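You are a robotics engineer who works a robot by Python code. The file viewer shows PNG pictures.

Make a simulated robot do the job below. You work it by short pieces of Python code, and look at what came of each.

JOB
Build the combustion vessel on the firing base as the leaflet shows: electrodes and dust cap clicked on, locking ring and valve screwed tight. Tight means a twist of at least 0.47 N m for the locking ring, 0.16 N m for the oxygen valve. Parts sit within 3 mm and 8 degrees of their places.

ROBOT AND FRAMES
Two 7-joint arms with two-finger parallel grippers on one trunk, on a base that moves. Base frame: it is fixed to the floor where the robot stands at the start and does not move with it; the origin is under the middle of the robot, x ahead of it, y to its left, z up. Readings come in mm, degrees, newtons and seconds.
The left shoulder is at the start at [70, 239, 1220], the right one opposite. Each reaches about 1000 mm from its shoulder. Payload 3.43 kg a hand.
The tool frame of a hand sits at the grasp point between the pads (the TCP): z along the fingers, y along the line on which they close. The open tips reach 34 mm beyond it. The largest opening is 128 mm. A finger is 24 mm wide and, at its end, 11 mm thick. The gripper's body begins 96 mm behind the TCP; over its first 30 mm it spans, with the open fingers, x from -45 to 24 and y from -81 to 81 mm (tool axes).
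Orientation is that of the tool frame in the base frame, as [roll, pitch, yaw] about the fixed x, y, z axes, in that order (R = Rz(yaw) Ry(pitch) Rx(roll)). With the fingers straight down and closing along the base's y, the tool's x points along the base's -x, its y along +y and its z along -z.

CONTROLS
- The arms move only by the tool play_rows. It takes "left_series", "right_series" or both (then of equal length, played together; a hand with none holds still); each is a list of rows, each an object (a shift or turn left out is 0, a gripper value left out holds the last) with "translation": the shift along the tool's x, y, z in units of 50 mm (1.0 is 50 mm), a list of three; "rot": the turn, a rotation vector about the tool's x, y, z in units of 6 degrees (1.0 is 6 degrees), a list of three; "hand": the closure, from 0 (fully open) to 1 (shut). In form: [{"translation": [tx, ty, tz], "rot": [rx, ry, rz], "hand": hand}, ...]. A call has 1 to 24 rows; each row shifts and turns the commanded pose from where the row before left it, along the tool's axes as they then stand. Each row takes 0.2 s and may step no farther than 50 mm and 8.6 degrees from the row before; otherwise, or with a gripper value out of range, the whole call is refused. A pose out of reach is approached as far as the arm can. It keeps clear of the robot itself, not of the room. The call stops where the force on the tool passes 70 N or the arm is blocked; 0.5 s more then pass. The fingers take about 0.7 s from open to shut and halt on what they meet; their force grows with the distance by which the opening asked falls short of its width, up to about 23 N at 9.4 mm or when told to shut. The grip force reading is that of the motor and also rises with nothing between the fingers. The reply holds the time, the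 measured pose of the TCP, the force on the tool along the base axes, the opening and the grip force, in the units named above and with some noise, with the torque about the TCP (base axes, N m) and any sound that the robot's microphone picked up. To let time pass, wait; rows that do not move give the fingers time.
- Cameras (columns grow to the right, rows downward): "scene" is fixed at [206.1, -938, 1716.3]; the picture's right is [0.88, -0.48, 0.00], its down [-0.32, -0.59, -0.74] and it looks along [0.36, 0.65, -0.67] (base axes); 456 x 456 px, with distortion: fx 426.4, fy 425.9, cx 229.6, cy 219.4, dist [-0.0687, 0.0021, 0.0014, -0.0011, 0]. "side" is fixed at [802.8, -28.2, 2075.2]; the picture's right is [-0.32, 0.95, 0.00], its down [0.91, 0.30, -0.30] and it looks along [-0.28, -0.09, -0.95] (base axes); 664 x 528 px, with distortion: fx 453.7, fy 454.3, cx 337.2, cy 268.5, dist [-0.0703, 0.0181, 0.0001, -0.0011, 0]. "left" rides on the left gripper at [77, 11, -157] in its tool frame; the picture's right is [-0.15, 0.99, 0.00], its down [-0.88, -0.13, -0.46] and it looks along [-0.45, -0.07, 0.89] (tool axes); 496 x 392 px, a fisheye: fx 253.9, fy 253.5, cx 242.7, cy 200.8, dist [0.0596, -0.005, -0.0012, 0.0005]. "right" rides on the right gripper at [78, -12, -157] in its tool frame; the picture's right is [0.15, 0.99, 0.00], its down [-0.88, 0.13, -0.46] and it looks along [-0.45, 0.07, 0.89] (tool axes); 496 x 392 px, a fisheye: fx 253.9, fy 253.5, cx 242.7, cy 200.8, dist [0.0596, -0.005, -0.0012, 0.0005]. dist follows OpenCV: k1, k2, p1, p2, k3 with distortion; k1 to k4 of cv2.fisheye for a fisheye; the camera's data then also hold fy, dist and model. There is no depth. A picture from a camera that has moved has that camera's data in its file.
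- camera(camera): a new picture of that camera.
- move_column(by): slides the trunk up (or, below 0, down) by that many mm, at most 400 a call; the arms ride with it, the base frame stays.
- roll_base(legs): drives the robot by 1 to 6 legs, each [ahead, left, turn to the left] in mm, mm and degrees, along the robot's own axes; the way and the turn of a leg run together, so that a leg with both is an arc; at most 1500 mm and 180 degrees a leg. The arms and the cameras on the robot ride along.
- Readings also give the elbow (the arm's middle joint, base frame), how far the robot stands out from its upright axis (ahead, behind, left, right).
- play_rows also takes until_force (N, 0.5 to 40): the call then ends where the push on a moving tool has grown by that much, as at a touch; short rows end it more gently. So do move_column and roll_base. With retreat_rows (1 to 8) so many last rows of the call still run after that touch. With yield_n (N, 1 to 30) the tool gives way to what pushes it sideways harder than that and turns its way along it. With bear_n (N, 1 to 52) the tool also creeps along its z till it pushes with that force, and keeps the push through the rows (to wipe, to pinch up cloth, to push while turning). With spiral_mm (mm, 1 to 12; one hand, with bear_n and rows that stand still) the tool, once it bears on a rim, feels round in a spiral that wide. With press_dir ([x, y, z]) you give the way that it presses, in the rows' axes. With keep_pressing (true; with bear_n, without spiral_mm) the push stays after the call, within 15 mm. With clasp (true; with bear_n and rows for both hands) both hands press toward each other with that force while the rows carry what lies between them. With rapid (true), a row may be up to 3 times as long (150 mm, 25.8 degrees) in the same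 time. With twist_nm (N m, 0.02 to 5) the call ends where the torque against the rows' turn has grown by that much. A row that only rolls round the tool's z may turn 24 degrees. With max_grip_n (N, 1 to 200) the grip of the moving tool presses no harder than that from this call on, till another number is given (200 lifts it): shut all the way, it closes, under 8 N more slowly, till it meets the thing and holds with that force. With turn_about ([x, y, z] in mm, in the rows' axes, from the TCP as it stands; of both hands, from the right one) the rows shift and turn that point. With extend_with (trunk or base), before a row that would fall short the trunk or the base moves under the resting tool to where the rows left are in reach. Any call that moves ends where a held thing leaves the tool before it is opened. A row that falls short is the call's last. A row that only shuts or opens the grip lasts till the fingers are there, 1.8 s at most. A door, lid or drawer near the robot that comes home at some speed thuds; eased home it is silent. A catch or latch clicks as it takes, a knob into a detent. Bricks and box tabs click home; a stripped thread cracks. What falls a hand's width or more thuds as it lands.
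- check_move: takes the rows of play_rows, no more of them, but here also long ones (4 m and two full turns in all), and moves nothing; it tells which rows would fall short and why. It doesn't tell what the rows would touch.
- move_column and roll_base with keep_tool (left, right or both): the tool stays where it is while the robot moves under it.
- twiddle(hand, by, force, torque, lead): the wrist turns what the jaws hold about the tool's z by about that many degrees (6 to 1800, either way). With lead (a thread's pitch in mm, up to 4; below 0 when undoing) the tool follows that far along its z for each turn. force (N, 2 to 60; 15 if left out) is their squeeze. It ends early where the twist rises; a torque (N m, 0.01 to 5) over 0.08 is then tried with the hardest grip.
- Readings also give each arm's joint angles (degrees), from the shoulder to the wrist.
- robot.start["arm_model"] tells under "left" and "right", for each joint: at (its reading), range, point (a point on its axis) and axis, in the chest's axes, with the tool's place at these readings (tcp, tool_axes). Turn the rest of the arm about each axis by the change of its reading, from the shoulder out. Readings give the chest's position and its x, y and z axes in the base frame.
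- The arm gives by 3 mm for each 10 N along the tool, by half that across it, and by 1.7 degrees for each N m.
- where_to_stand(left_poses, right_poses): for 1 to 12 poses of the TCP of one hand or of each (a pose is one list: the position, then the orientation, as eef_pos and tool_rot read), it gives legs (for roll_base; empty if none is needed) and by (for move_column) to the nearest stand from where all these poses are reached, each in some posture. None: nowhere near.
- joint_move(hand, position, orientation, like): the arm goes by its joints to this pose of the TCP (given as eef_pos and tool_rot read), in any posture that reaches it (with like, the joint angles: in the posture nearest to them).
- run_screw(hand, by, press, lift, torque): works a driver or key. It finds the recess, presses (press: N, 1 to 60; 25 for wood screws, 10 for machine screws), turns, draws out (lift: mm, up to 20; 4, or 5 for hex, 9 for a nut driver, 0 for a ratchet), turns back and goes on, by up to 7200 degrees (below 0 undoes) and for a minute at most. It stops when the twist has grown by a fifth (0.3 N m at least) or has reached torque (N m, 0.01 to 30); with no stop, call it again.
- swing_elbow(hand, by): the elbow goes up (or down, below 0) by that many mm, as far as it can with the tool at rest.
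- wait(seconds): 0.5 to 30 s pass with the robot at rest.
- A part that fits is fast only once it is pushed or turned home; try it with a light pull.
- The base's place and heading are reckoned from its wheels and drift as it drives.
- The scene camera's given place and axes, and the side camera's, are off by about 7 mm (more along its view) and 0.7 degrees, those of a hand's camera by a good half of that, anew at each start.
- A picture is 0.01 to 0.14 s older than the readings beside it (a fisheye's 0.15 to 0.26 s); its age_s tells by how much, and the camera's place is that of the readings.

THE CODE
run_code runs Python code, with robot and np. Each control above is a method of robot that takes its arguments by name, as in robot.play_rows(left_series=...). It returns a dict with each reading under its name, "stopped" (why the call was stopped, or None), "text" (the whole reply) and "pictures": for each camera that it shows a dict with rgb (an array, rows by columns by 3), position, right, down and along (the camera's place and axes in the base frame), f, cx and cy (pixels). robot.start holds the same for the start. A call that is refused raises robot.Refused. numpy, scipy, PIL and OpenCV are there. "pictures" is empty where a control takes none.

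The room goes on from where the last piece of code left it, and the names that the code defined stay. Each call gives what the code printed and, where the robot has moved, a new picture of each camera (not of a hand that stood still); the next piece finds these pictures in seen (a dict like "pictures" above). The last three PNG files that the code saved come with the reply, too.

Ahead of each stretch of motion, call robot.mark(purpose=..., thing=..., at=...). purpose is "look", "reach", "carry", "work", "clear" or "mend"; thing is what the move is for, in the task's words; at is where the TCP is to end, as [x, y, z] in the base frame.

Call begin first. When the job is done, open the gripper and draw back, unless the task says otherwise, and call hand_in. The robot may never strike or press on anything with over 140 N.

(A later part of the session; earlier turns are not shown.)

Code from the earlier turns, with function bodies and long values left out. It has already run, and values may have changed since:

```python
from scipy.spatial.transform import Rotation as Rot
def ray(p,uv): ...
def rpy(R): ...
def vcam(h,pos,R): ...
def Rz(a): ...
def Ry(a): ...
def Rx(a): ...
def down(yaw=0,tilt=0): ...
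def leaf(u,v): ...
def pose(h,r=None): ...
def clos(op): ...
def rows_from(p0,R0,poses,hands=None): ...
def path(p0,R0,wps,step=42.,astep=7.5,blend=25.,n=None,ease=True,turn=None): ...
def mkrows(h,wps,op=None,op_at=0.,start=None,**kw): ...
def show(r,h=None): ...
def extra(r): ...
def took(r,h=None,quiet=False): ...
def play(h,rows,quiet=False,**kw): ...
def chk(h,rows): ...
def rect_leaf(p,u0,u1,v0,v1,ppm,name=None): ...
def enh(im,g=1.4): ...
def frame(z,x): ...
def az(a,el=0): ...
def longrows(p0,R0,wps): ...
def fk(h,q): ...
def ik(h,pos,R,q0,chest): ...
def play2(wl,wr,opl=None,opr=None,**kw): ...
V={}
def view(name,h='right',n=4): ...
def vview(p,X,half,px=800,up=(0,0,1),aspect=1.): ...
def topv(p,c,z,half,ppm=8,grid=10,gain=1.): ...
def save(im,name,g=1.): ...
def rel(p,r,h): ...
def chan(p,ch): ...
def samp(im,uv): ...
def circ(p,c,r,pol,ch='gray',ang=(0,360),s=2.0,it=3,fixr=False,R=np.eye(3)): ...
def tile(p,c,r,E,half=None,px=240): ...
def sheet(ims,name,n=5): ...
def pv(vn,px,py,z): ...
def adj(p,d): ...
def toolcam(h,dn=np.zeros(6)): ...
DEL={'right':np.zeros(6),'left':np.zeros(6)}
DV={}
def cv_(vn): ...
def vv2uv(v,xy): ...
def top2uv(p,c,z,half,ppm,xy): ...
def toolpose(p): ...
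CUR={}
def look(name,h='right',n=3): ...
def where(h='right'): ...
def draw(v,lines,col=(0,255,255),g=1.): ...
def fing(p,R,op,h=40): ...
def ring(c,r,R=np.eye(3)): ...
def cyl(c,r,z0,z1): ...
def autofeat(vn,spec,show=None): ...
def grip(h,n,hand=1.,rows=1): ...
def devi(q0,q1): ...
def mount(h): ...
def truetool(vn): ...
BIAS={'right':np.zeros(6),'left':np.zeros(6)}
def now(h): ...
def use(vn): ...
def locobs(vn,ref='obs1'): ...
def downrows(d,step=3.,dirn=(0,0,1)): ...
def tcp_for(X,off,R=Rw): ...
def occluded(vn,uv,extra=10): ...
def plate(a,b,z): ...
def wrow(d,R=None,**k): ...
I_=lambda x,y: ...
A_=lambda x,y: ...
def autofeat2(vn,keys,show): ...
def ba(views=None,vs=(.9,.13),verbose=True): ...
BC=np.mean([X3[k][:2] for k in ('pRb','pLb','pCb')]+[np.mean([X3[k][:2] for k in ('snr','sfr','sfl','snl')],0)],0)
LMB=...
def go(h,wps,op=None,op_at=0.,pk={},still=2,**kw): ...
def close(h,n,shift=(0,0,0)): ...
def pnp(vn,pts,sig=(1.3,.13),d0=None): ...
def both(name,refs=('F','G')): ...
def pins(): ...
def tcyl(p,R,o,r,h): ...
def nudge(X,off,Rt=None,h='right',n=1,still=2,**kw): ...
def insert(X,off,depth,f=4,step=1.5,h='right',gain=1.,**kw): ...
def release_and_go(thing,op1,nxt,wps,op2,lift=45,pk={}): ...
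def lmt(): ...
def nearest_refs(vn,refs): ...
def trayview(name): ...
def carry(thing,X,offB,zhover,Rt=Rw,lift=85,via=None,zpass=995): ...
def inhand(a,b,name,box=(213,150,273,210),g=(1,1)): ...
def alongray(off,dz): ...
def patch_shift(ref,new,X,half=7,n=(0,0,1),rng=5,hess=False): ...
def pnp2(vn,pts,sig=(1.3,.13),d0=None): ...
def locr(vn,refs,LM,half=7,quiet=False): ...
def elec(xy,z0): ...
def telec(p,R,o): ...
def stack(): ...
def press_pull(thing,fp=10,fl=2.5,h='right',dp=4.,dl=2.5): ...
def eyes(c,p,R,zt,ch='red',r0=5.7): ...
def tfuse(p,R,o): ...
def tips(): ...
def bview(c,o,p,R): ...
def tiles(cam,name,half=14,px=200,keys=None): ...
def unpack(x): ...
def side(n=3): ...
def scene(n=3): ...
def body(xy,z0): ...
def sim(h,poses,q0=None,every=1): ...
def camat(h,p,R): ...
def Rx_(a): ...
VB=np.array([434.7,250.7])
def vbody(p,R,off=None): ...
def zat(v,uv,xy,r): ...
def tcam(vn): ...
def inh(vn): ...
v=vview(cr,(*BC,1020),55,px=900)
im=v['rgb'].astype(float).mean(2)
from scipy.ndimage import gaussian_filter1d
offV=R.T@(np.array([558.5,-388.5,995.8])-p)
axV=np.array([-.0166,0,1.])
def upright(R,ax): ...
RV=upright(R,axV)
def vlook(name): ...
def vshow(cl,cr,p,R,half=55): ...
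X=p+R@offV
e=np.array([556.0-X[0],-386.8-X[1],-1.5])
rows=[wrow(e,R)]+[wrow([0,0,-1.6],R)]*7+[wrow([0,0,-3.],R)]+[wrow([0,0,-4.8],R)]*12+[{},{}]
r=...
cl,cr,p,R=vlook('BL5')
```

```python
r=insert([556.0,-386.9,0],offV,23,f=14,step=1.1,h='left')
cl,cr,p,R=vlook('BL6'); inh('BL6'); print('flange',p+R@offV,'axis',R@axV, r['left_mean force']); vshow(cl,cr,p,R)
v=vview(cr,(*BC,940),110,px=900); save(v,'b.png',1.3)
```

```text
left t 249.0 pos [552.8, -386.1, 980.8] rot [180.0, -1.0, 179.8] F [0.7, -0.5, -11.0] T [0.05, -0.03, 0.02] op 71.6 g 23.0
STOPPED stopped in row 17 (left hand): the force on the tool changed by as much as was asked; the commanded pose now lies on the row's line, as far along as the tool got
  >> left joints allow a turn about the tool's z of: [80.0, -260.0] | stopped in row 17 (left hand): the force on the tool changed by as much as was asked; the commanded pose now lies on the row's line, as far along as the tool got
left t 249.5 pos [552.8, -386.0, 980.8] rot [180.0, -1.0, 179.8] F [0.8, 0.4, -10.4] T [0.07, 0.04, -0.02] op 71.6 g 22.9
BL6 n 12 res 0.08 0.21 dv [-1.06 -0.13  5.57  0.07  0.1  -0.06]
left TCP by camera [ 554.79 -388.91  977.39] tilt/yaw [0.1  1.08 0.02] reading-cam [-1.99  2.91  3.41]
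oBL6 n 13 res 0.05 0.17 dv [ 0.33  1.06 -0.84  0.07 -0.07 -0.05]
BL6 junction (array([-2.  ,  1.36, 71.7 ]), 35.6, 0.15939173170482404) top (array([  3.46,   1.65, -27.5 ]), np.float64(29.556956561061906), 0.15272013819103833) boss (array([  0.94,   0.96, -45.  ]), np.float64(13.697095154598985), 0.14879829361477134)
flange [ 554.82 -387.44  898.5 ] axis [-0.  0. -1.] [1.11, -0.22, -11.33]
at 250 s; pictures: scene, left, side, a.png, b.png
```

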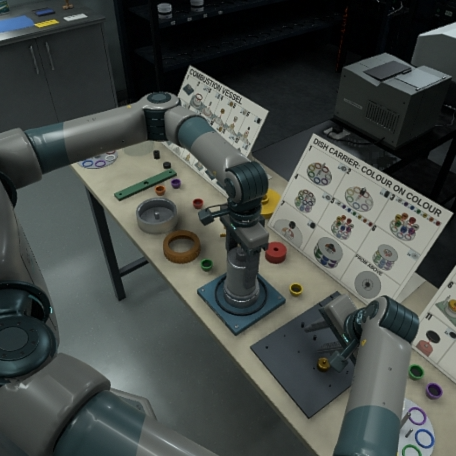

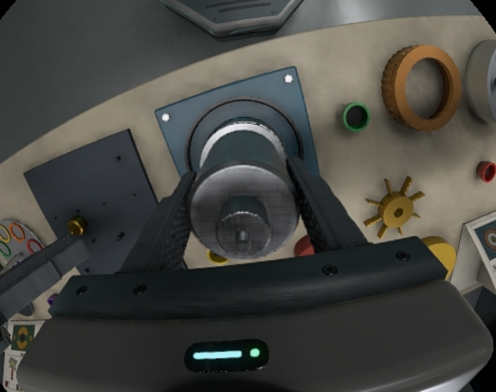

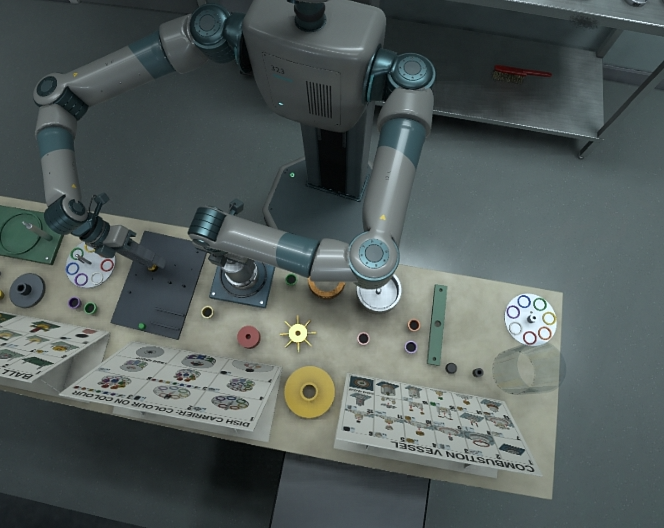

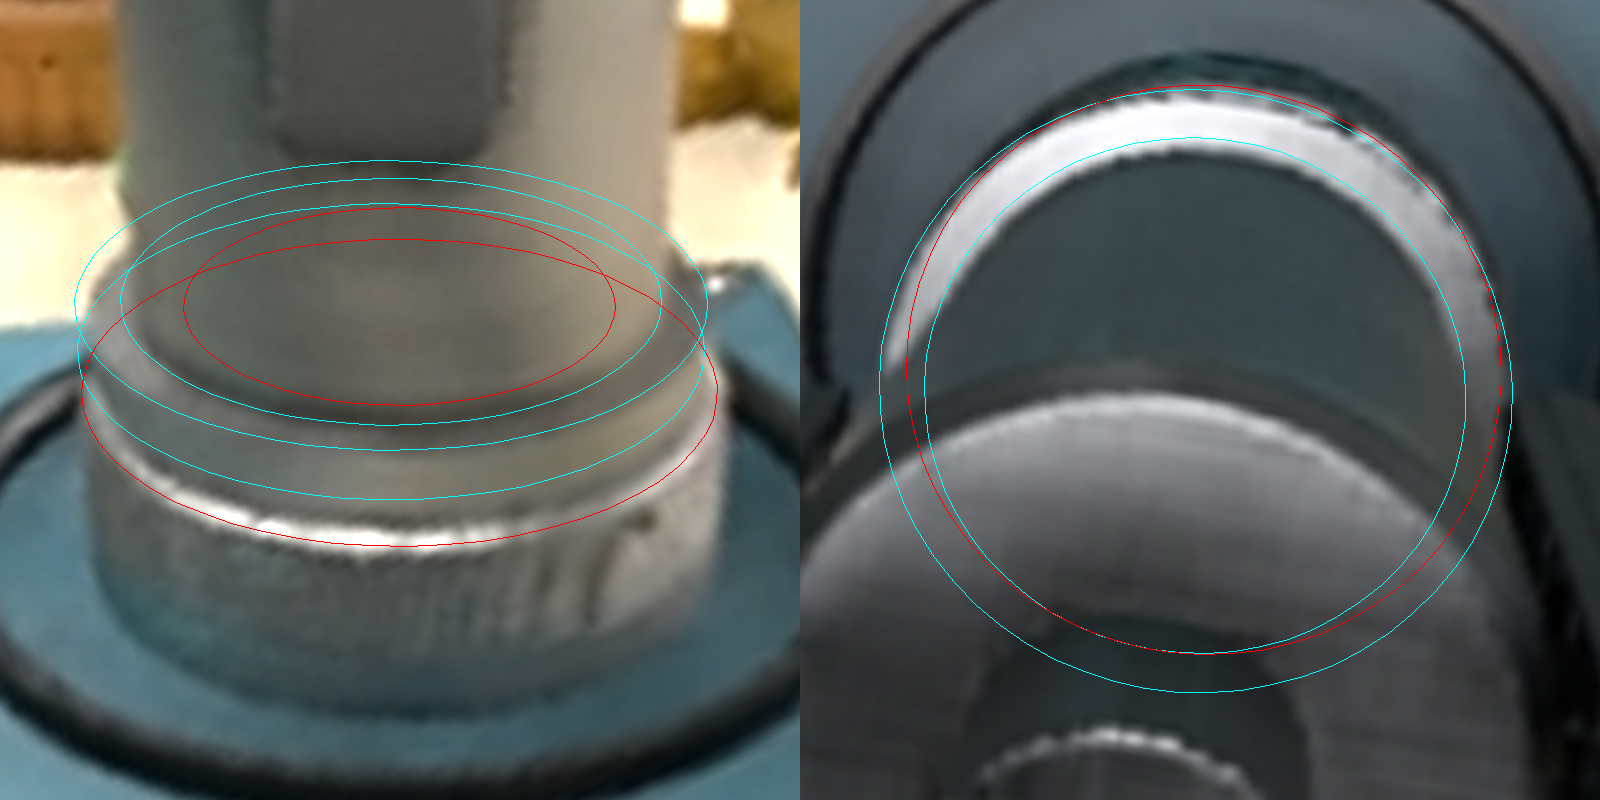

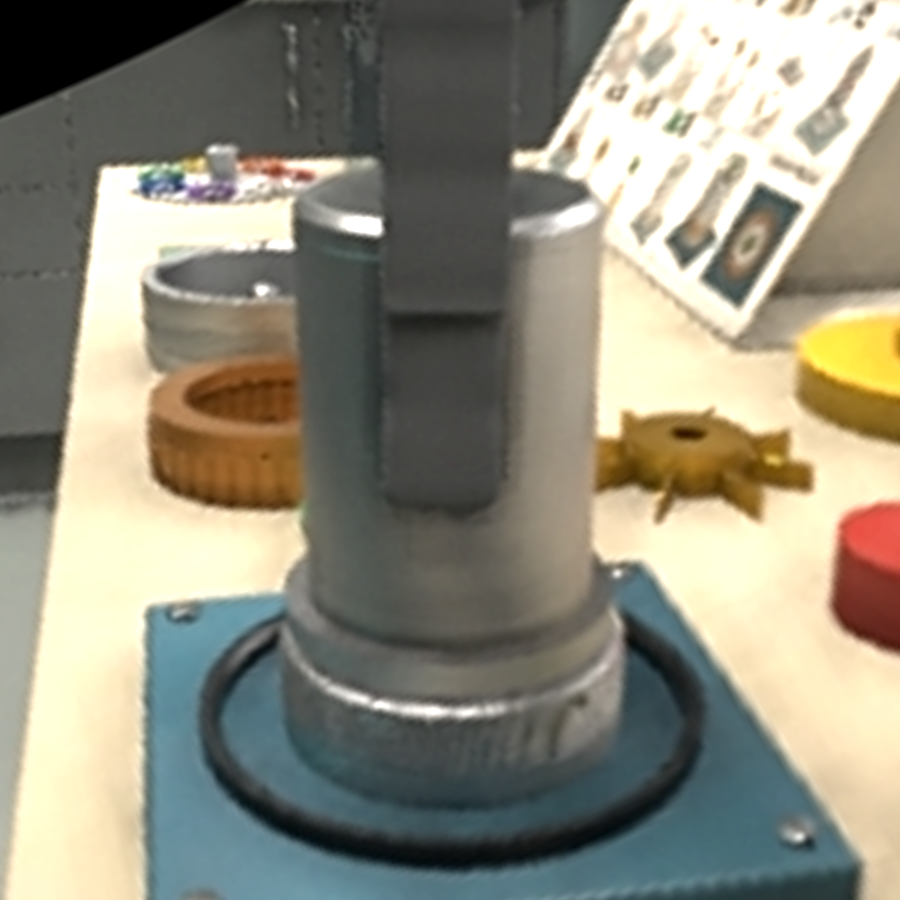

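```python
v=vview(cr,(*BC,940),110,px=900)
print('tip outer edge z',zat(v,(440,507),(555,-387),47),'step',zat(v,(440,312),(555,-387),50),'reading tip',pose('left')[0][2]-34, 'body top chamfer', zat(v,(380,240),BC,32.5))
dm=np.mean([DV[k] for k in ('BL3','BL4','BL5','BL6')],0); print(dm)
DEL0=DEL['left'].copy(); DEL['left']=DEL0+dm
for k in V:
    if V[k]['hand']=='left' and k in DV: DV[k]=DV[k]-dm
BIAS['left']=np.zeros(6); CUR.pop('left',None)
for k in ('BL3','BL4','BL5','BL6'): print(k,truetool(k)[0],V[k]['read'][0],DV[k])
m=tcam('BL6'); op=71.6+1.3
v=vview(m,(0,0,20),70,px=900,up=(1,0,0)); draw(v,fing(np.zeros(3),np.eye(3),op),g=1.8).save('a.png')
# ring on the table, from several views
for vn in ('BL3','BL5','BL6','AC','AE','AO'):
    cc=cv_(vn); a=circ(cc,[497.5,-165,878],50,-1,'red',(0,360),3); b=circ(cc,[497.5,-165,878],36.5,1,'red',(0,360),3); print(vn,a[:3],b[:3])
v=vview(cr,(497.5,-165,865),70,px=900); v=vview(cv_('BR1'),(497.5,-165,865),70,px=900); draw(v,cyl((497.5,-165),51,850,878)+[ring([497.5,-165,878],36.7)],g=1.2).save('b.png')
```

```text
tip outer edge z 945.7654456079465 step 989.7172770821996 reading tip 946.8 body top chamfer 1000.1471570647328
[-1.47 -0.03  5.04  0.1   0.12 -0.02]
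BL3 [ 554.63 -388.16 1079.05] [ 554.8 -387.4 1079.4] [-0.1  -0.82  0.69  0.01 -0.02  0.02]
BL4 [ 553.42 -384.75 1065.48] [ 553.7 -384.8 1066.1] [ 0.19  0.39 -0.42  0.02  0.01  0.07]
BL5 [ 553.68 -385.63  993.27] [ 553.4 -386.5  992.9] [-0.49  0.53 -0.81 -0.01  0.03 -0.06]
BL6 [ 552.64 -386.73  981.81] [ 552.8 -386.   980.8] [ 0.41 -0.1   0.54 -0.02 -0.02 -0.04]
BL3 (array([ 497.19, -165.08,  878.  ]), np.float64(50.01554477108678), 0.2521301597963814) (array([ 497.08, -165.59,  878.  ]), np.float64(35.697286533153864), 0.258566803466324)
BL5 (array([ 497.24, -165.13,  878.  ]), np.float64(49.72491156723674), 0.22376443873709745) (array([ 497.17, -165.38,  878.  ]), np.float64(35.89247578092771), 0.19144171195640225)
BL6 (array([ 497.22, -164.39,  878.  ]), np.float64(50.08148999218449), 0.20898475192115015) (array([ 497.15, -164.59,  878.  ]), np.float64(36.165426323162855), 0.16025330492813225)
AC (array([ 497.4 , -165.47,  878.  ]), np.float64(49.71509503235125), 0.2273696620366843) (array([ 497.36, -165.78,  878.  ]), np.float64(35.78508066547193), 0.23657474119279456)
AE (array([ 497.39, -165.18,  878.  ]), np.float64(49.787211740298154), 0.3522140704023337) (array([ 497.49, -165.42,  878.  ]), np.float64(35.874083372508515), 0.10119009014248022)
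AO (array([ 497.43, -165.38,  878.  ]), np.float64(49.75280211511243), 0.22782289282571938) (array([ 497.55, -165.47,  878.  ]), np.float64(35.95357933951883), 0.16578787320090044)
at 250 s; pictures: a.png, b.png
```

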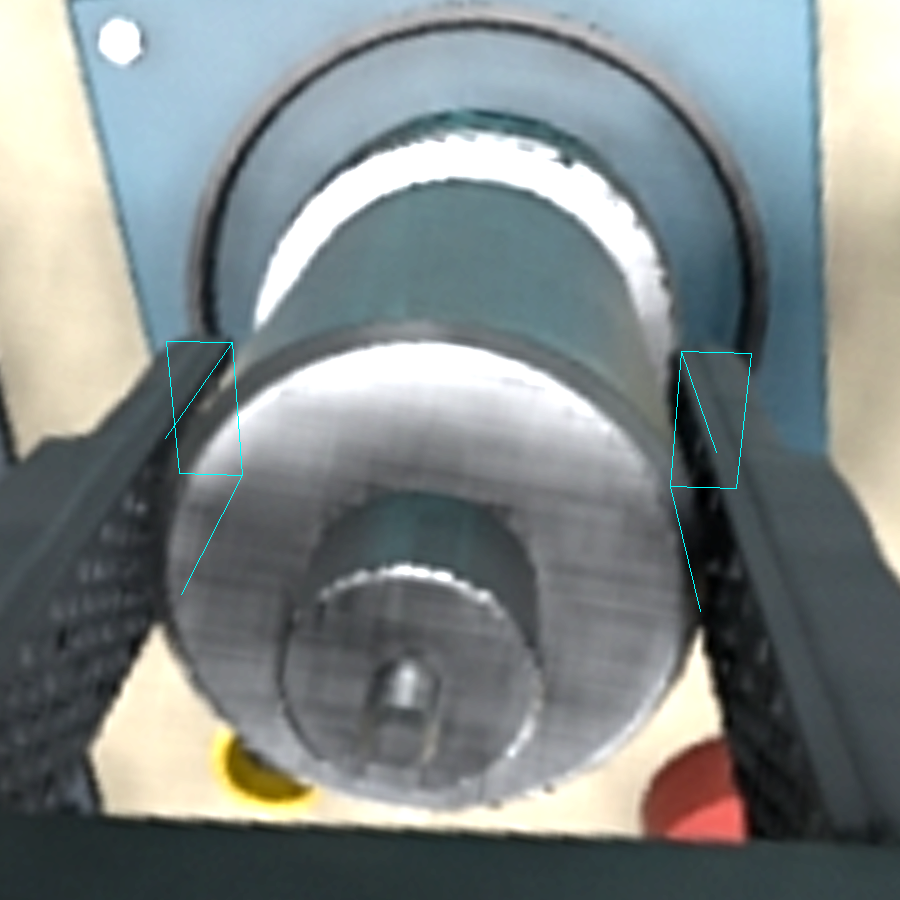

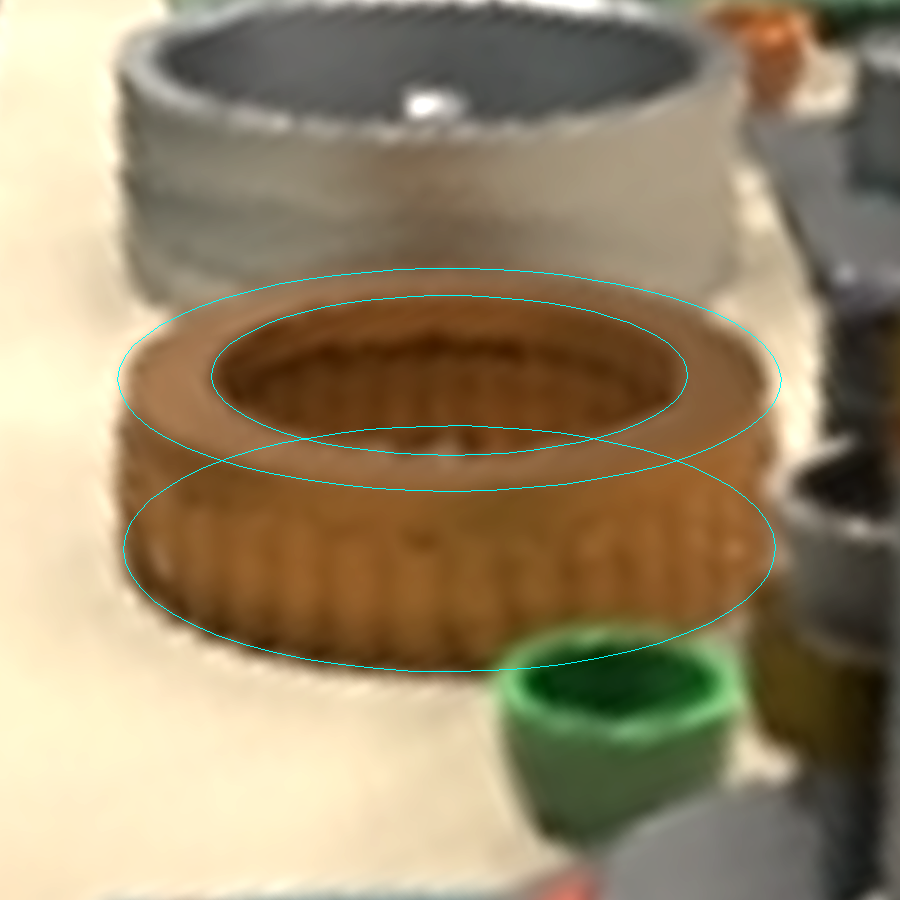

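```python
RG=np.array([497.3,-165.3])
p,R=use('BL6'),truetool('BL6')[1]; p=truetool('BL6')[0]
robot.mark(purpose='clear',thing='vessel body',at=list(p+[0,0,95]))
r=play('left',[wrow([0,0,-2.5],R),{'hand':clos(92)},{}])
BIAS['left']=np.zeros(6); p,R=pose('left')
robot.mark(purpose='reach',thing='locking ring',at=[*RG,902])
rows=mkrows('left',[(np.array([*BC,1085.]),down(15)),(np.array([505,-195,1060.]),down(62)),(np.array([*RG,975.]),down(88)),(np.array([*RG,918.]),down(100))],start=(p,R),op=120,op_at=.8,step=38,blend=30)
print(len(rows)); r=play('left',rows+[{}]*3)
print(r['left_joint angles'],r['left_elbow'])
cl=look('RL1','left'); p,R=now('left'); print(p)
a=circ(cl,[*RG,878],50,-1,'red',(0,360),3); b=circ(cl,[*RG,878],36.5,1,'red',(0,360),3); print(a[:3],b[:3],R.T@(a[0]-p))
look('oRL1','right'); DV['oRL1']=DV['BR2'].copy(); cr=locr('oRL1',['BR2'],LMB)
v=vview(cl,(*RG,878),75,px=800,up=R[:,0]); a_=draw(v,[ring(a[0],a[1]),ring(b[0],b[1])]+fing(p,R,120))
v=vview(cr,(*BC,955),100,px=800); b_=draw(v,[ring([*BC,892],43.3),ring([*BC,905],42.3),ring([*BC,1003],31),ring([*BC,1021],14.5),ring([*BC,1029],3)],g=1.3)
sheet([a_,b_],'a.png')
```

```text
left t 250.4 pos [553.7, -387.9, 979.5] rot [180.0, -1.1, 179.8] F [0.1, 0.0, 0.0] T [-0.01, 0.0, 0.0] op 91.5 g 0.1
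  >> left joints allow a turn about the tool's z of: [80.0, -260.0]
16
left t 255.0 pos [497.0, -163.7, 916.7] rot [-179.9, -0.1, -80.1] F [0.1, 0.1, 0.2] T [0.03, 0.03, 0.01] op 119.6 g 0.1
  >> left joints allow a turn about the tool's z of: [170.0, -170.0]
[83.1, 41.7, -92.4, 125.3, -98.6, 87.1, 4.0] [424.2, 168.9, 1172.6]
[ 496.   -163.12  917.41]
(array([ 499.33, -162.51,  878.  ]), np.float64(49.78579074335293), 0.37185626946809675) (array([ 498.96, -164.52,  878.  ]), np.float64(34.51026730979551), 0.5511591086209523) [-0.17 -3.34 39.41]
oRL1 n 12 res 0.09 0.16 dv [ 0.25  1.05 -0.34  0.02 -0.12 -0.11]
at 255 s; pictures: scene, left, side, a.png
```

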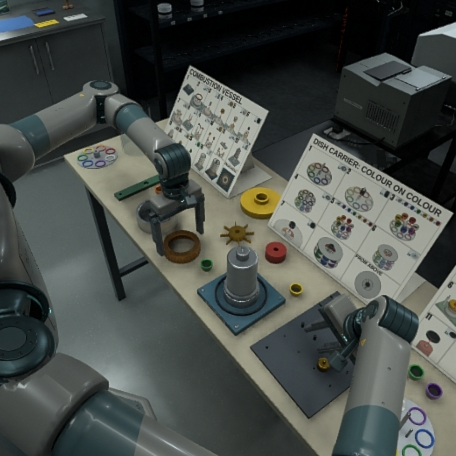

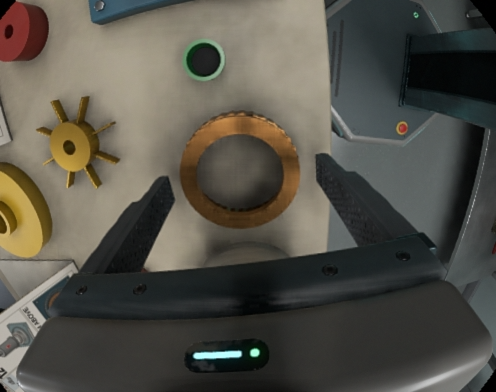

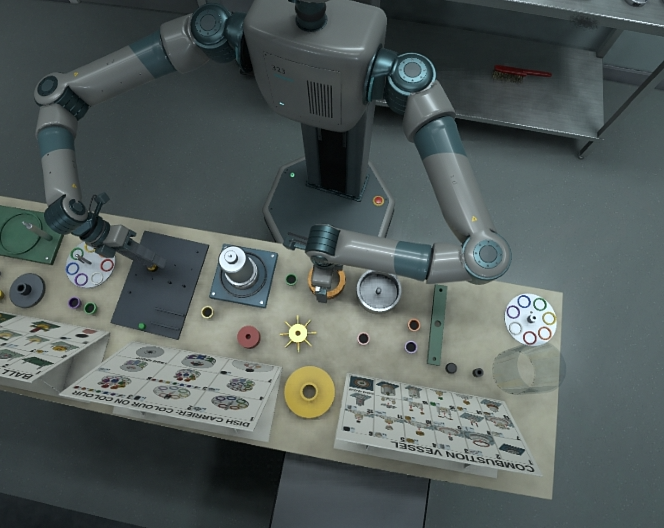

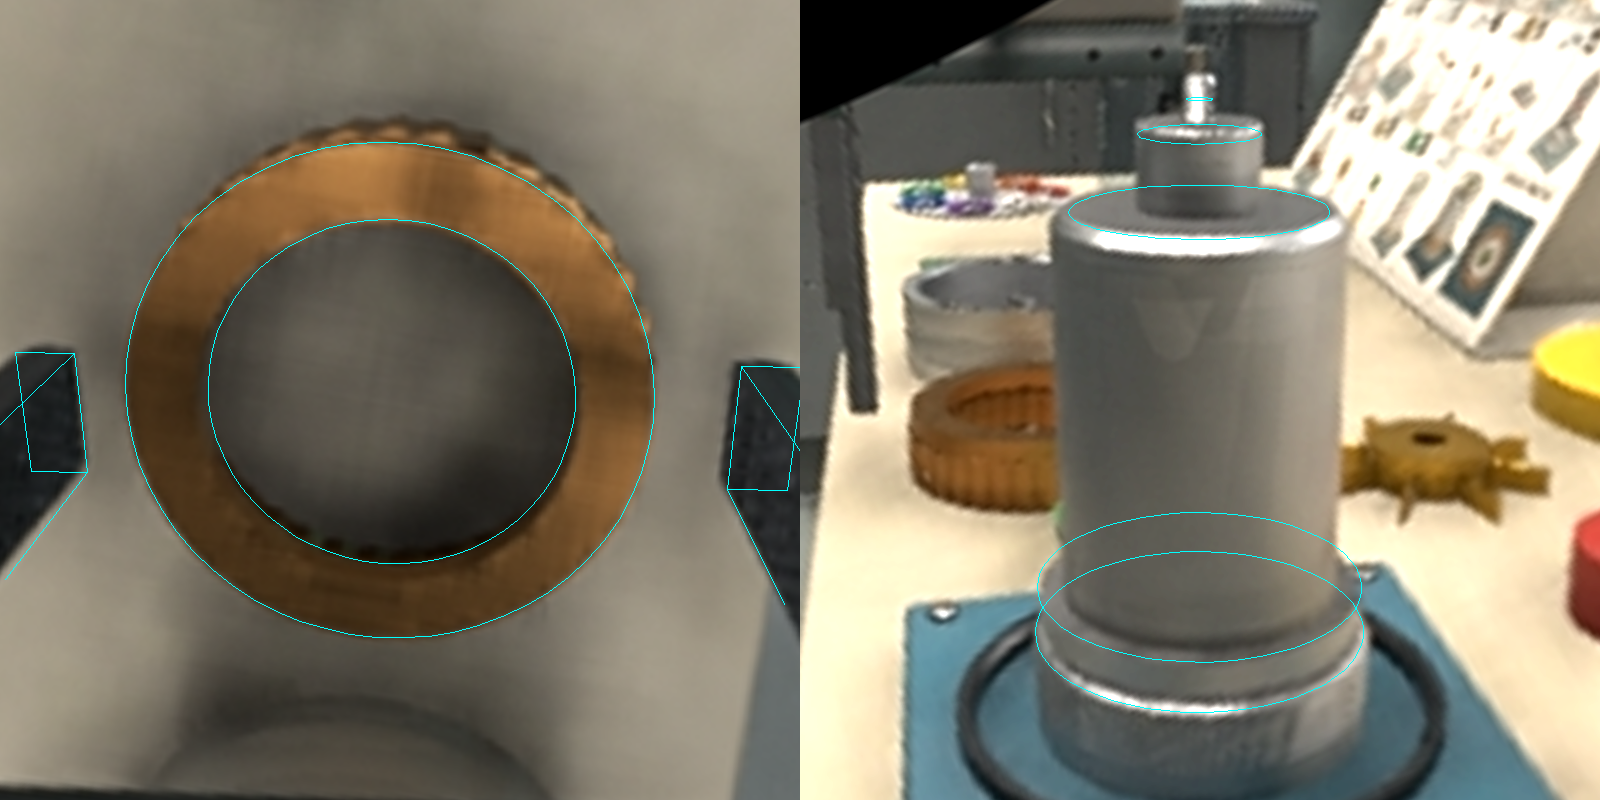

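```python
v=vview(cr,(*BC,1022),30,px=600); a_=draw(v,[[(BC[0]-22,BC[1],z),(BC[0]-16,BC[1],z)] for z in range(1000,1046,5)],g=1.5)
sc=scene(4); v=vview(sc,(*BC,1022),30,px=600); b_=draw(v,[ring([*BC,z],r_) for z,r_ in ((1022,14.5),(1036,3),(1003,31))],g=1.5)
m=tcam('BL2'); v=vview(m,(0,0,-50),22,px=600,up=(1,0,0)); c_=draw(v,[],g=1.5)
sheet([a_,b_,c_],'a.png')
# stud from the left views on the table
c1=cv_('BL1'); v1=vview(c1,(*VB,975),22,px=600,up=(-.87,-.5,0)); d_=draw(v1,[ring([*VB,z],r_) for z,r_ in ((975.5,14.5),(975.5,3),(983,3),(990,3))],g=1.5)
c2=cv_('BL2'); v2=vview(c2,(*VB,975),22,px=600,up=(-.87,-.5,0)); e_=draw(v2,[ring([*VB,z],r_) for z,r_ in ((975.5,14.5),(975.5,3),(983,3),(990,3))],g=1.5)
sheet([d_,e_],'b.png')
```

```text
at 255 s; pictures: a.png, b.png
```

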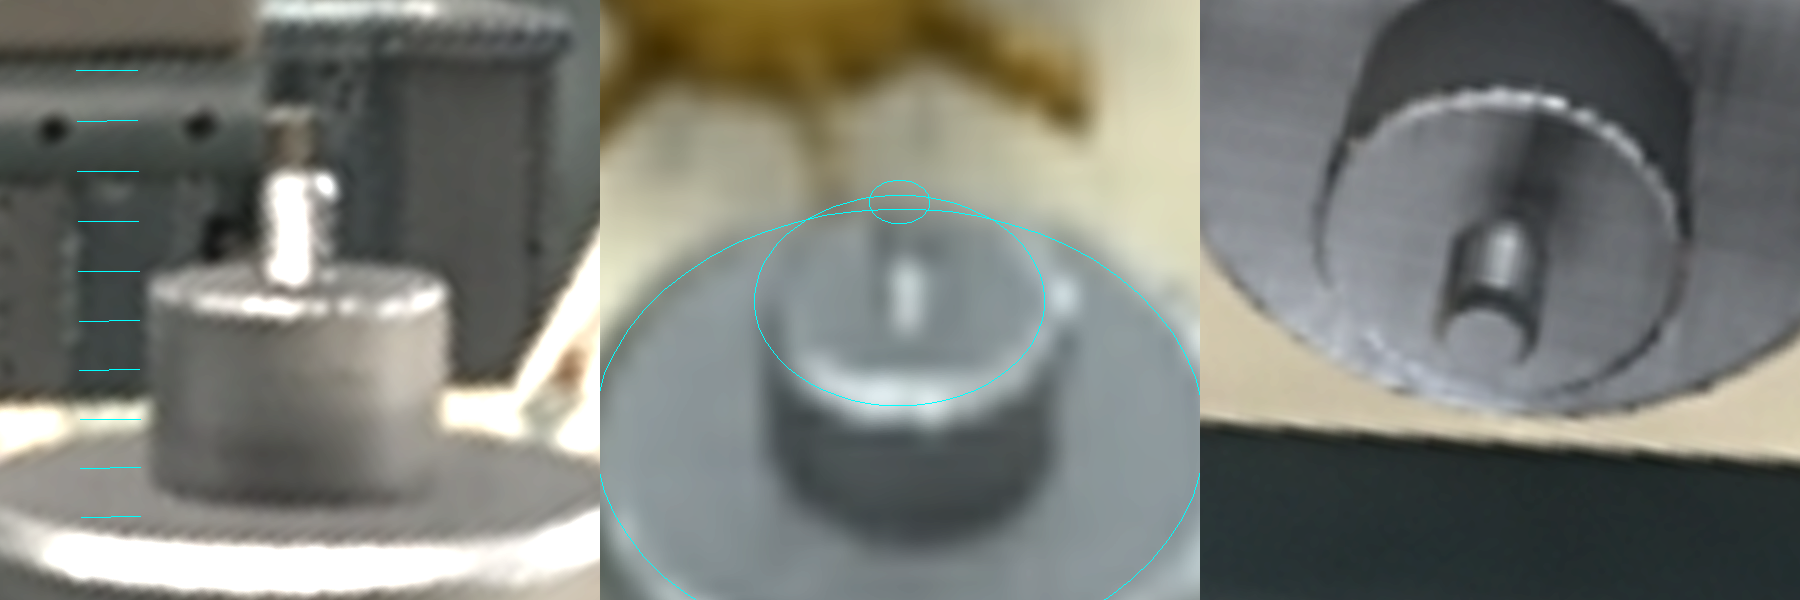

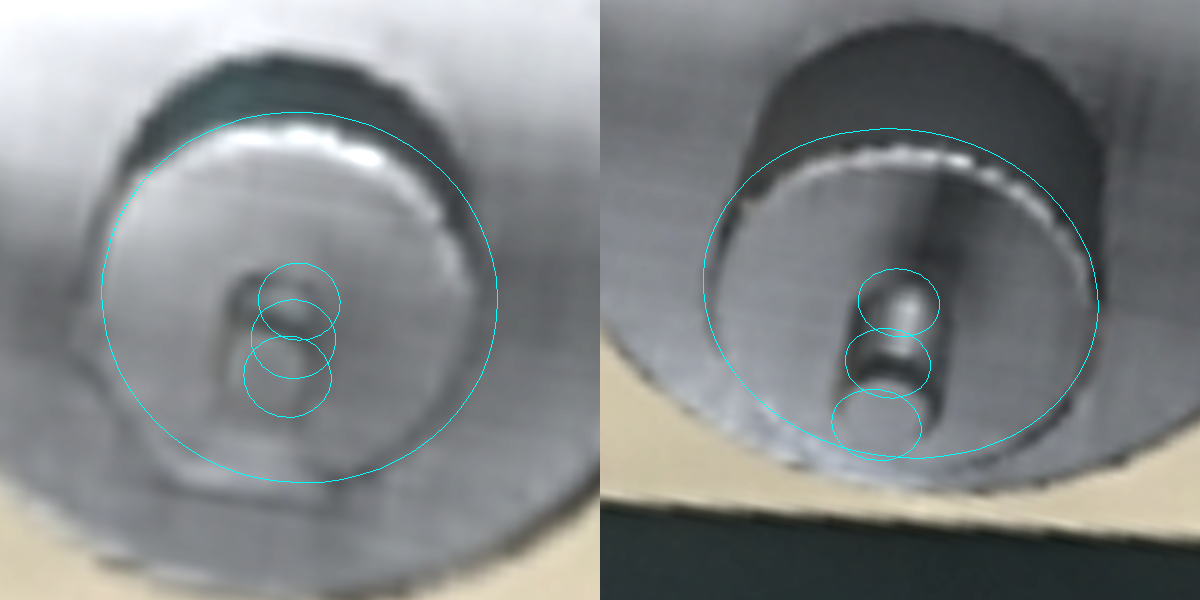

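```python
TH=21; offR=np.array([0,0,29.]); RGl=np.array([499.3,-162.5])
Rg=down(100,-TH); q=tcp_for([*RGl,864.5],offR,Rg); print(q)
p,R=now('left')
r=go('left',[(q,Rg)],pk=dict(astep=6.5),still=2)
cl=look('RL2','left'); p,R=now('left'); print(p,'contact',p+R@offR)
a=circ(cl,[*RGl,878],50,-1,'red',(0,360),3); print(a[:3],R.T@(a[0]-[0,0,13.5]-p))
look('oRL2','right'); DV['oRL2']=DV['BR2'].copy(); cr=locr('oRL2',['BR2'],LMB)
v=vview(cl,(*RGl,878),75,px=800,up=R[:,0]); a_=draw(v,[ring(a[0],a[1])]+fing(p,R,120))
v=vview(cr,(470,-165,880),60,px=800); b_=draw(v,fing(p,R,120)+cyl(RG,50,850,878),g=1.2)
sheet([a_,b_],'a.png')
```

```text
[ 497.5  -152.27  891.57]
left t 257.0 pos [498.9, -153.8, 890.0] rot [179.7, -20.9, -80.1] F [0.0, -0.3, 0.2] T [-0.02, -0.02, 0.01] op 119.6 g 0.0
  >> left joints allow a turn about the tool's z of: [160.0, -180.0]
[ 500.28 -154.03  889.81] contact [ 501.94 -164.25  862.72]
(array([ 500.45, -163.75,  878.  ]), np.float64(49.46482902775726), 0.09898763830514226) [-0.07  1.39 27.08]
oRL2 n 13 res 0.07 0.28 dv [ 0.02 -0.26  0.69  0.01 -0.01 -0.03]
at 257 s; pictures: scene, left, side, a.png
```

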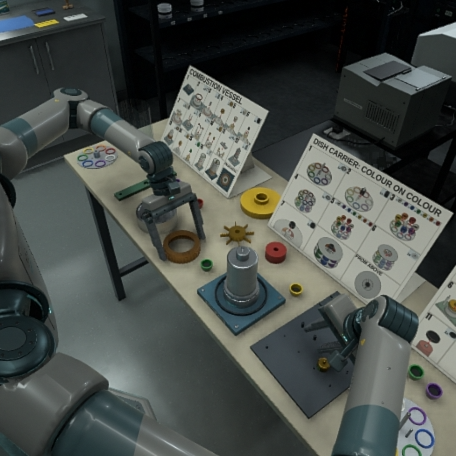

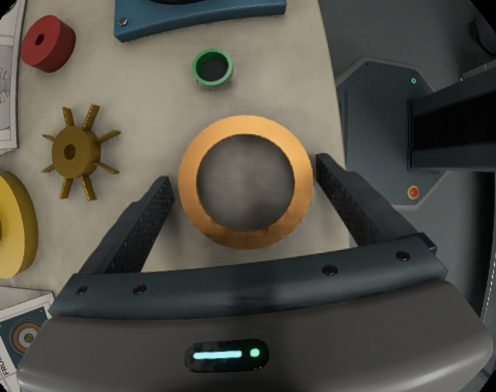

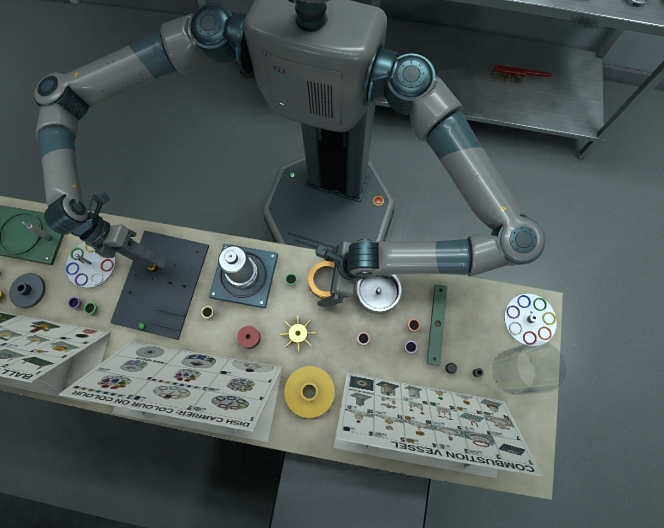

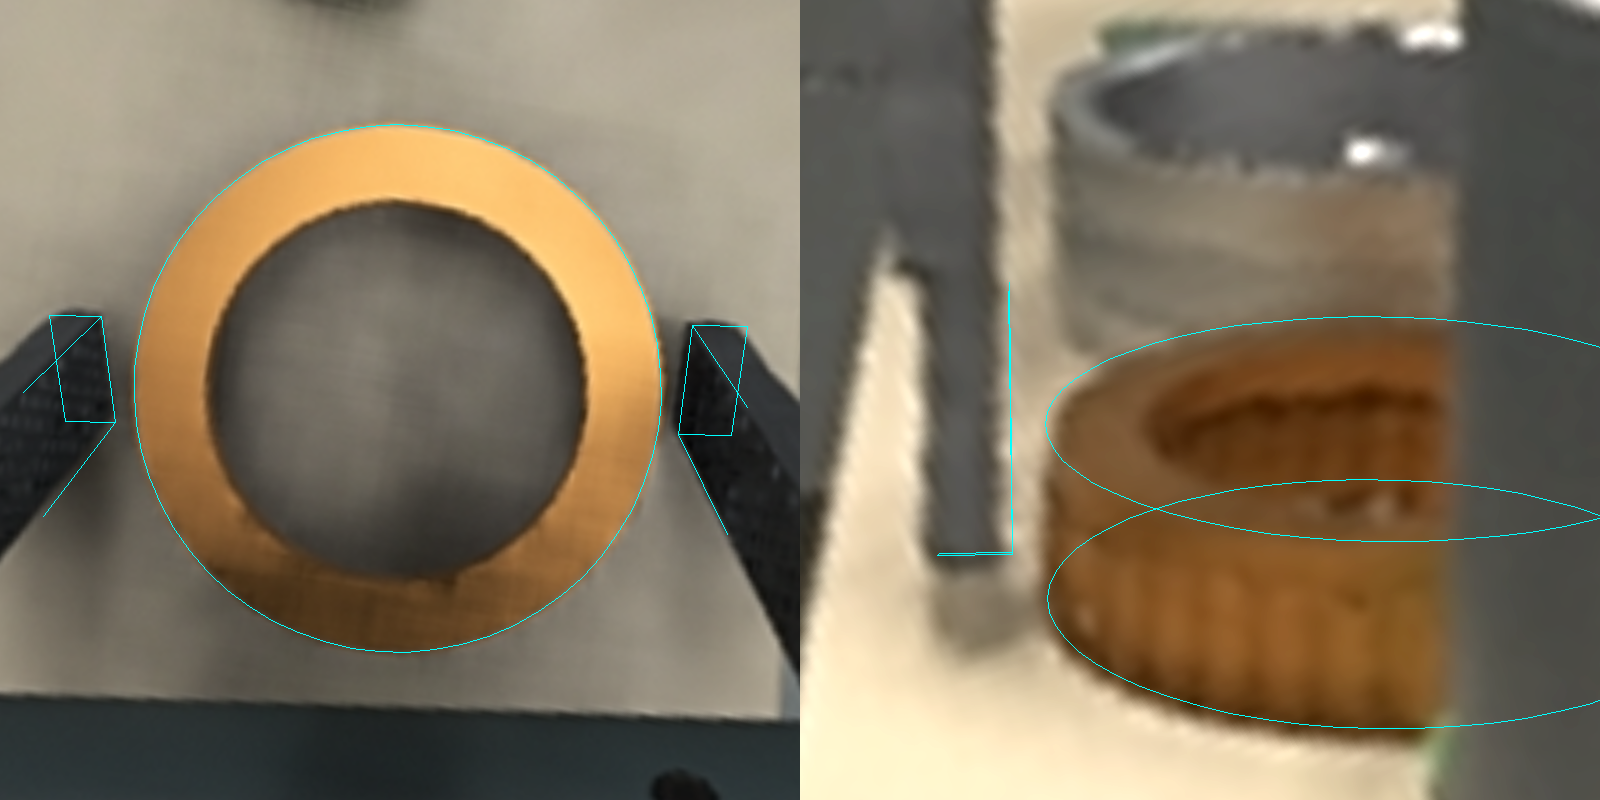

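```python
r=play('left',[{'translation':[0,1.2/50,0],'hand':clos(108)},{'hand':1.},{},{}],max_grip_n=200)
cl=look('RL3','left'); p,R=now('left')
a=circ(cl,[*RGl,878],49.5,-1,'red',(0,360),3); b=circ(cl,[*RGl,878],36,1,'red',(0,360),3)
offT=R.T@(a[0]-p); axR=R.T@np.array([0,0,-1.]); print(a[:3],b[:3],offT,axR)
RR=upright(down(188,-TH),axR); hv=tcp_for([*BC,1020],offT,RR)
robot.mark(purpose='carry',thing='locking ring',at=list(tcp_for([*BC,914],offT,RR)))
Ru=lambda y: upright(down(y,-TH),axR)
rows=mkrows('left',[(p+[0,0,70],Ru(104)),(tcp_for([510,-215,1070],offT,Ru(135)),Ru(135)),(tcp_for([*BC,1092],offT,Ru(172)),Ru(172)),(hv,RR)],start=(p,R),step=36,blend=30,astep=8)
print(len(rows)); chk('left',rows); r=play('left',rows+[{}]*3)
print(r['left_mean force'],r['left_joint angles'],r['left_elbow'])
BIAS['left']=np.zeros(6); cl,cr,p,R=vlook('RL4'); X=p+R@offT; print('ring top',X,R@axR)
v=vview(cl,(*BC,1010),70,px=800,up=R[:,0]); draw(v,[ring(X,49.5),ring(X,36)]); a_=draw(v,[ring([*BC,1003],31),ring([*BC,1022.7],14.5),ring([*BC,868],65)],(255,0,0))
v=vview(cr,(*BC,1000),80,px=800); draw(v,cyl(X,50,X[2],X[2]-28),g=1.3); b_=draw(v,[ring([*BC,1022.7],14.5)],(255,0,0))
sheet([a_,b_],'a.png')
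```

```text
left t 258.1 pos [497.7, -154.4, 889.4] rot [179.8, -21.1, -80.2] F [-1.8, -0.8, 0.5] T [-0.05, -0.27, -0.04] op 103.4 g 22.5
  >> left joints allow a turn about the tool's z of: [160.0, -180.0]
(array([ 499.24, -163.3 ,  878.  ]), np.float64(49.78984869569638), 0.1373926585225331) (array([ 499.25, -163.25,  878.  ]), np.float64(35.81225685487703), 0.10543445583717713) [ 4.12 -0.83 14.19] [-0.36 -0.01  0.93]
15
every row is in reach
left t 262.5 pos [545.6, -388.0, 1032.2] rot [-179.9, -21.2, 8.0] F [1.0, 0.7, -5.9] T [-0.01, 0.06, 0.01] op 103.3 g 23.3
  >> left joints allow a turn about the tool's z of: [280.0, -60.0]
[0.19, 0.09, -6.18] [95.4, 7.9, -89.4, 113.0, -104.5, 97.4, 112.1] [512.5, -65.7, 1256.3]
RL4 n 4 res 0.08 0.51 dv [ 0.58  1.81  2.53  0.14  0.02 -0.08]
left TCP by camera [ 544.73 -390.52 1030.45] tilt/yaw [   0.15   21.08 -171.76] reading-cam [0.87 2.52 1.75]
oRL4 n 12 res 0.05 0.33 dv [-0.85 -0.42  0.04 -0.03  0.04 -0.02]
ring top [ 553.47 -388.45 1018.69] [-0.  0. -1.]
at 263 s; pictures: scene, left, side, a.png
```

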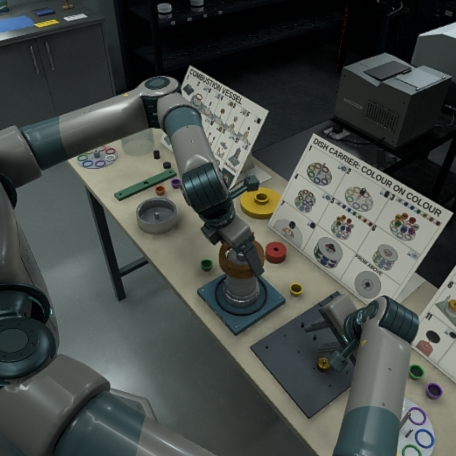

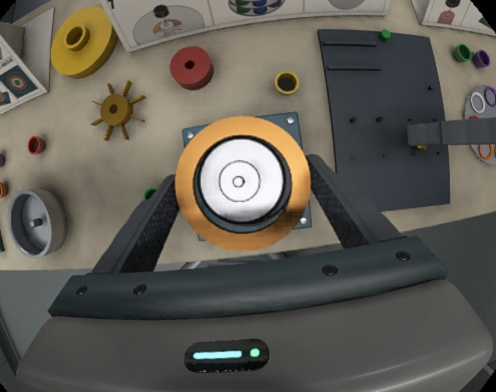

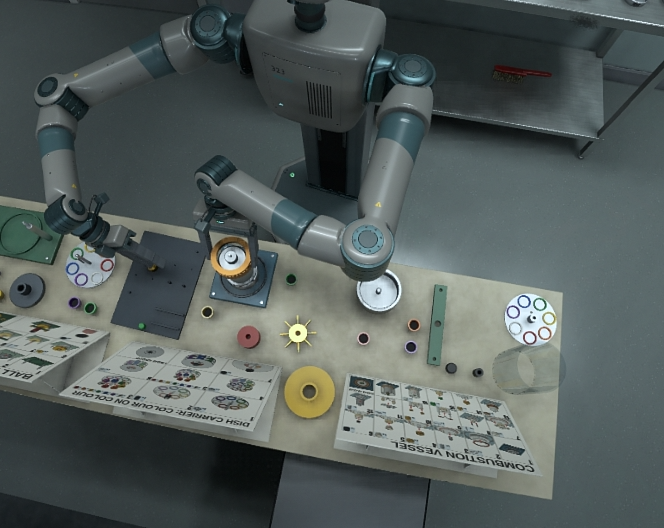

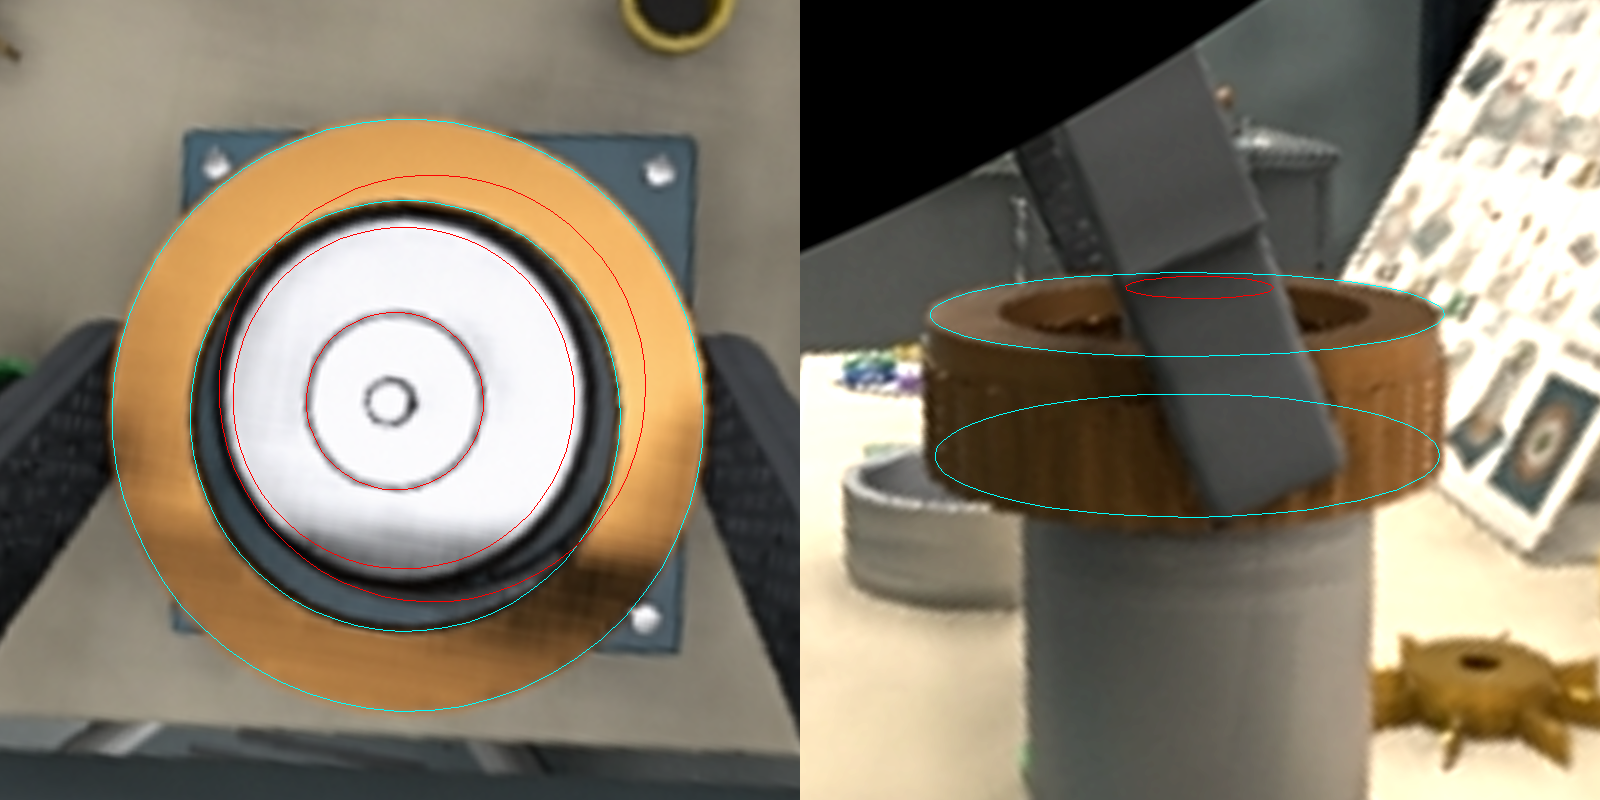

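```python
def rmeas(cl,p,R,zb=1022.3):
    X=p+R@offT
    a=circ(cl,X,36,1,'red',(0,360),2.5); a2=circ(cl,X,49.7,-1,'red',(0,360),2.5)
    cam=dict(cl); cam['f64']=255-cl['f64']
    b=circ(cam,[*BC,zb],14.5,0,'gray',(0,360),2.5); t=circ(cl,[*BC,1002.5],32.5,-1,'gray',(0,360),2.5)
    print('hole',a[:3],'outer',a2[:3],'in hand',R.T@(a[0]-p)); print('boss',b[:3],'top',t[:3])
    return a[0],b[0],t[0]
ha,hb,ht=rmeas(cl,p,R)
```

```text
hole (array([ 553.41, -388.46, 1018.69]), np.float64(35.81819578294749), 0.10424598846215502) outer (array([ 553.43, -388.37, 1018.69]), np.float64(49.783868992381024), 0.13694063152231892) in hand [ 4.06 -0.83 14.16]
boss (array([ 555.97, -386.8 , 1022.3 ]), np.float64(14.327085488005508), 0.09756278115010886) top (array([ 555.84, -386.89, 1002.5 ]), np.float64(32.507772578569465), 0.18118370660708039)
at 263 s; pictures: none, as the robot has not moved
```

```python
offT=R.T@(ha-p); e=np.r_[(hb+ht)[:2]/2-ha[:2],0]
rows=[wrow(e*.6+[0,0,-2.5],R),wrow(e*.4+[0,0,-3.5],R),wrow([0,0,-3],R),wrow([0,0,-3],R),wrow([0,0,-3.5],R)]+[wrow([0,0,-4.9],R)]*13+[{},{}]
r=play('left',rows,until_force=5)
if r['stopped']: r=took(robot.wait(seconds=.5),'left')
print(r['left_mean force'])
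def rlook(name,half=80):
    look(name,'left'); cl=locr(name,['RL4','BL6','AC','AE','AM','AO','O','F'],LMB); p,R=use(name); where('left')
    look('o'+name,'right'); DV['o'+name]=DV['oRL4'].copy(); cr=locr('o'+name,['BR2'],LMB)
    X=p+R@offT; print('ring top',X,R@axR)
    v=vview(cl,(*BC,X[2]),half,px=800,up=R[:,0]); draw(v,[ring(X,49.7)]); a_=draw(v,[ring([*BC,1002.5],32.5),ring([*BC,1022.3],14.5),ring([*BC,868],65)],(255,0,0))
    v=vview(cr,(*BC,X[2]-10),half,px=800); draw(v,[ring(X,50),ring(X-[0,0,31],51.5)],g=1.3); b_=draw(v,[ring([*BC,892],43.3)],(255,0,0))
    sheet([a_,b_],'a.png'); return cl,cr,p,R
cl,cr,p,R=rlook('RL5')
```

```text
left t 266.7 pos [549.1, -386.7, 952.8] rot [179.7, -21.4, 8.3] F [-0.3, 0.2, -6.3] T [-0.02, 0.03, -0.03] op 103.3 g 23.3
  >> left joints allow a turn about the tool's z of: [290.0, -70.0]
[0.16, -0.65, -5.69]
RL5 n 6 res 0.18 0.61 dv [ 0.19  2.21  1.38  0.07 -0.02 -0.22]
left TCP by camera [ 547.43 -388.5   952.67] tilt/yaw [   0.33   21.24 -171.8 ] reading-cam [1.67 1.8  0.13]
oRL5 n 10 res 0.04 0.09 dv [-0.91 -0.28 -0.16 -0.02  0.03 -0.02]
ring top [ 556.15 -386.49  940.94] [ 0.  0. -1.]
at 267 s; pictures: scene, left, side, a.png
```

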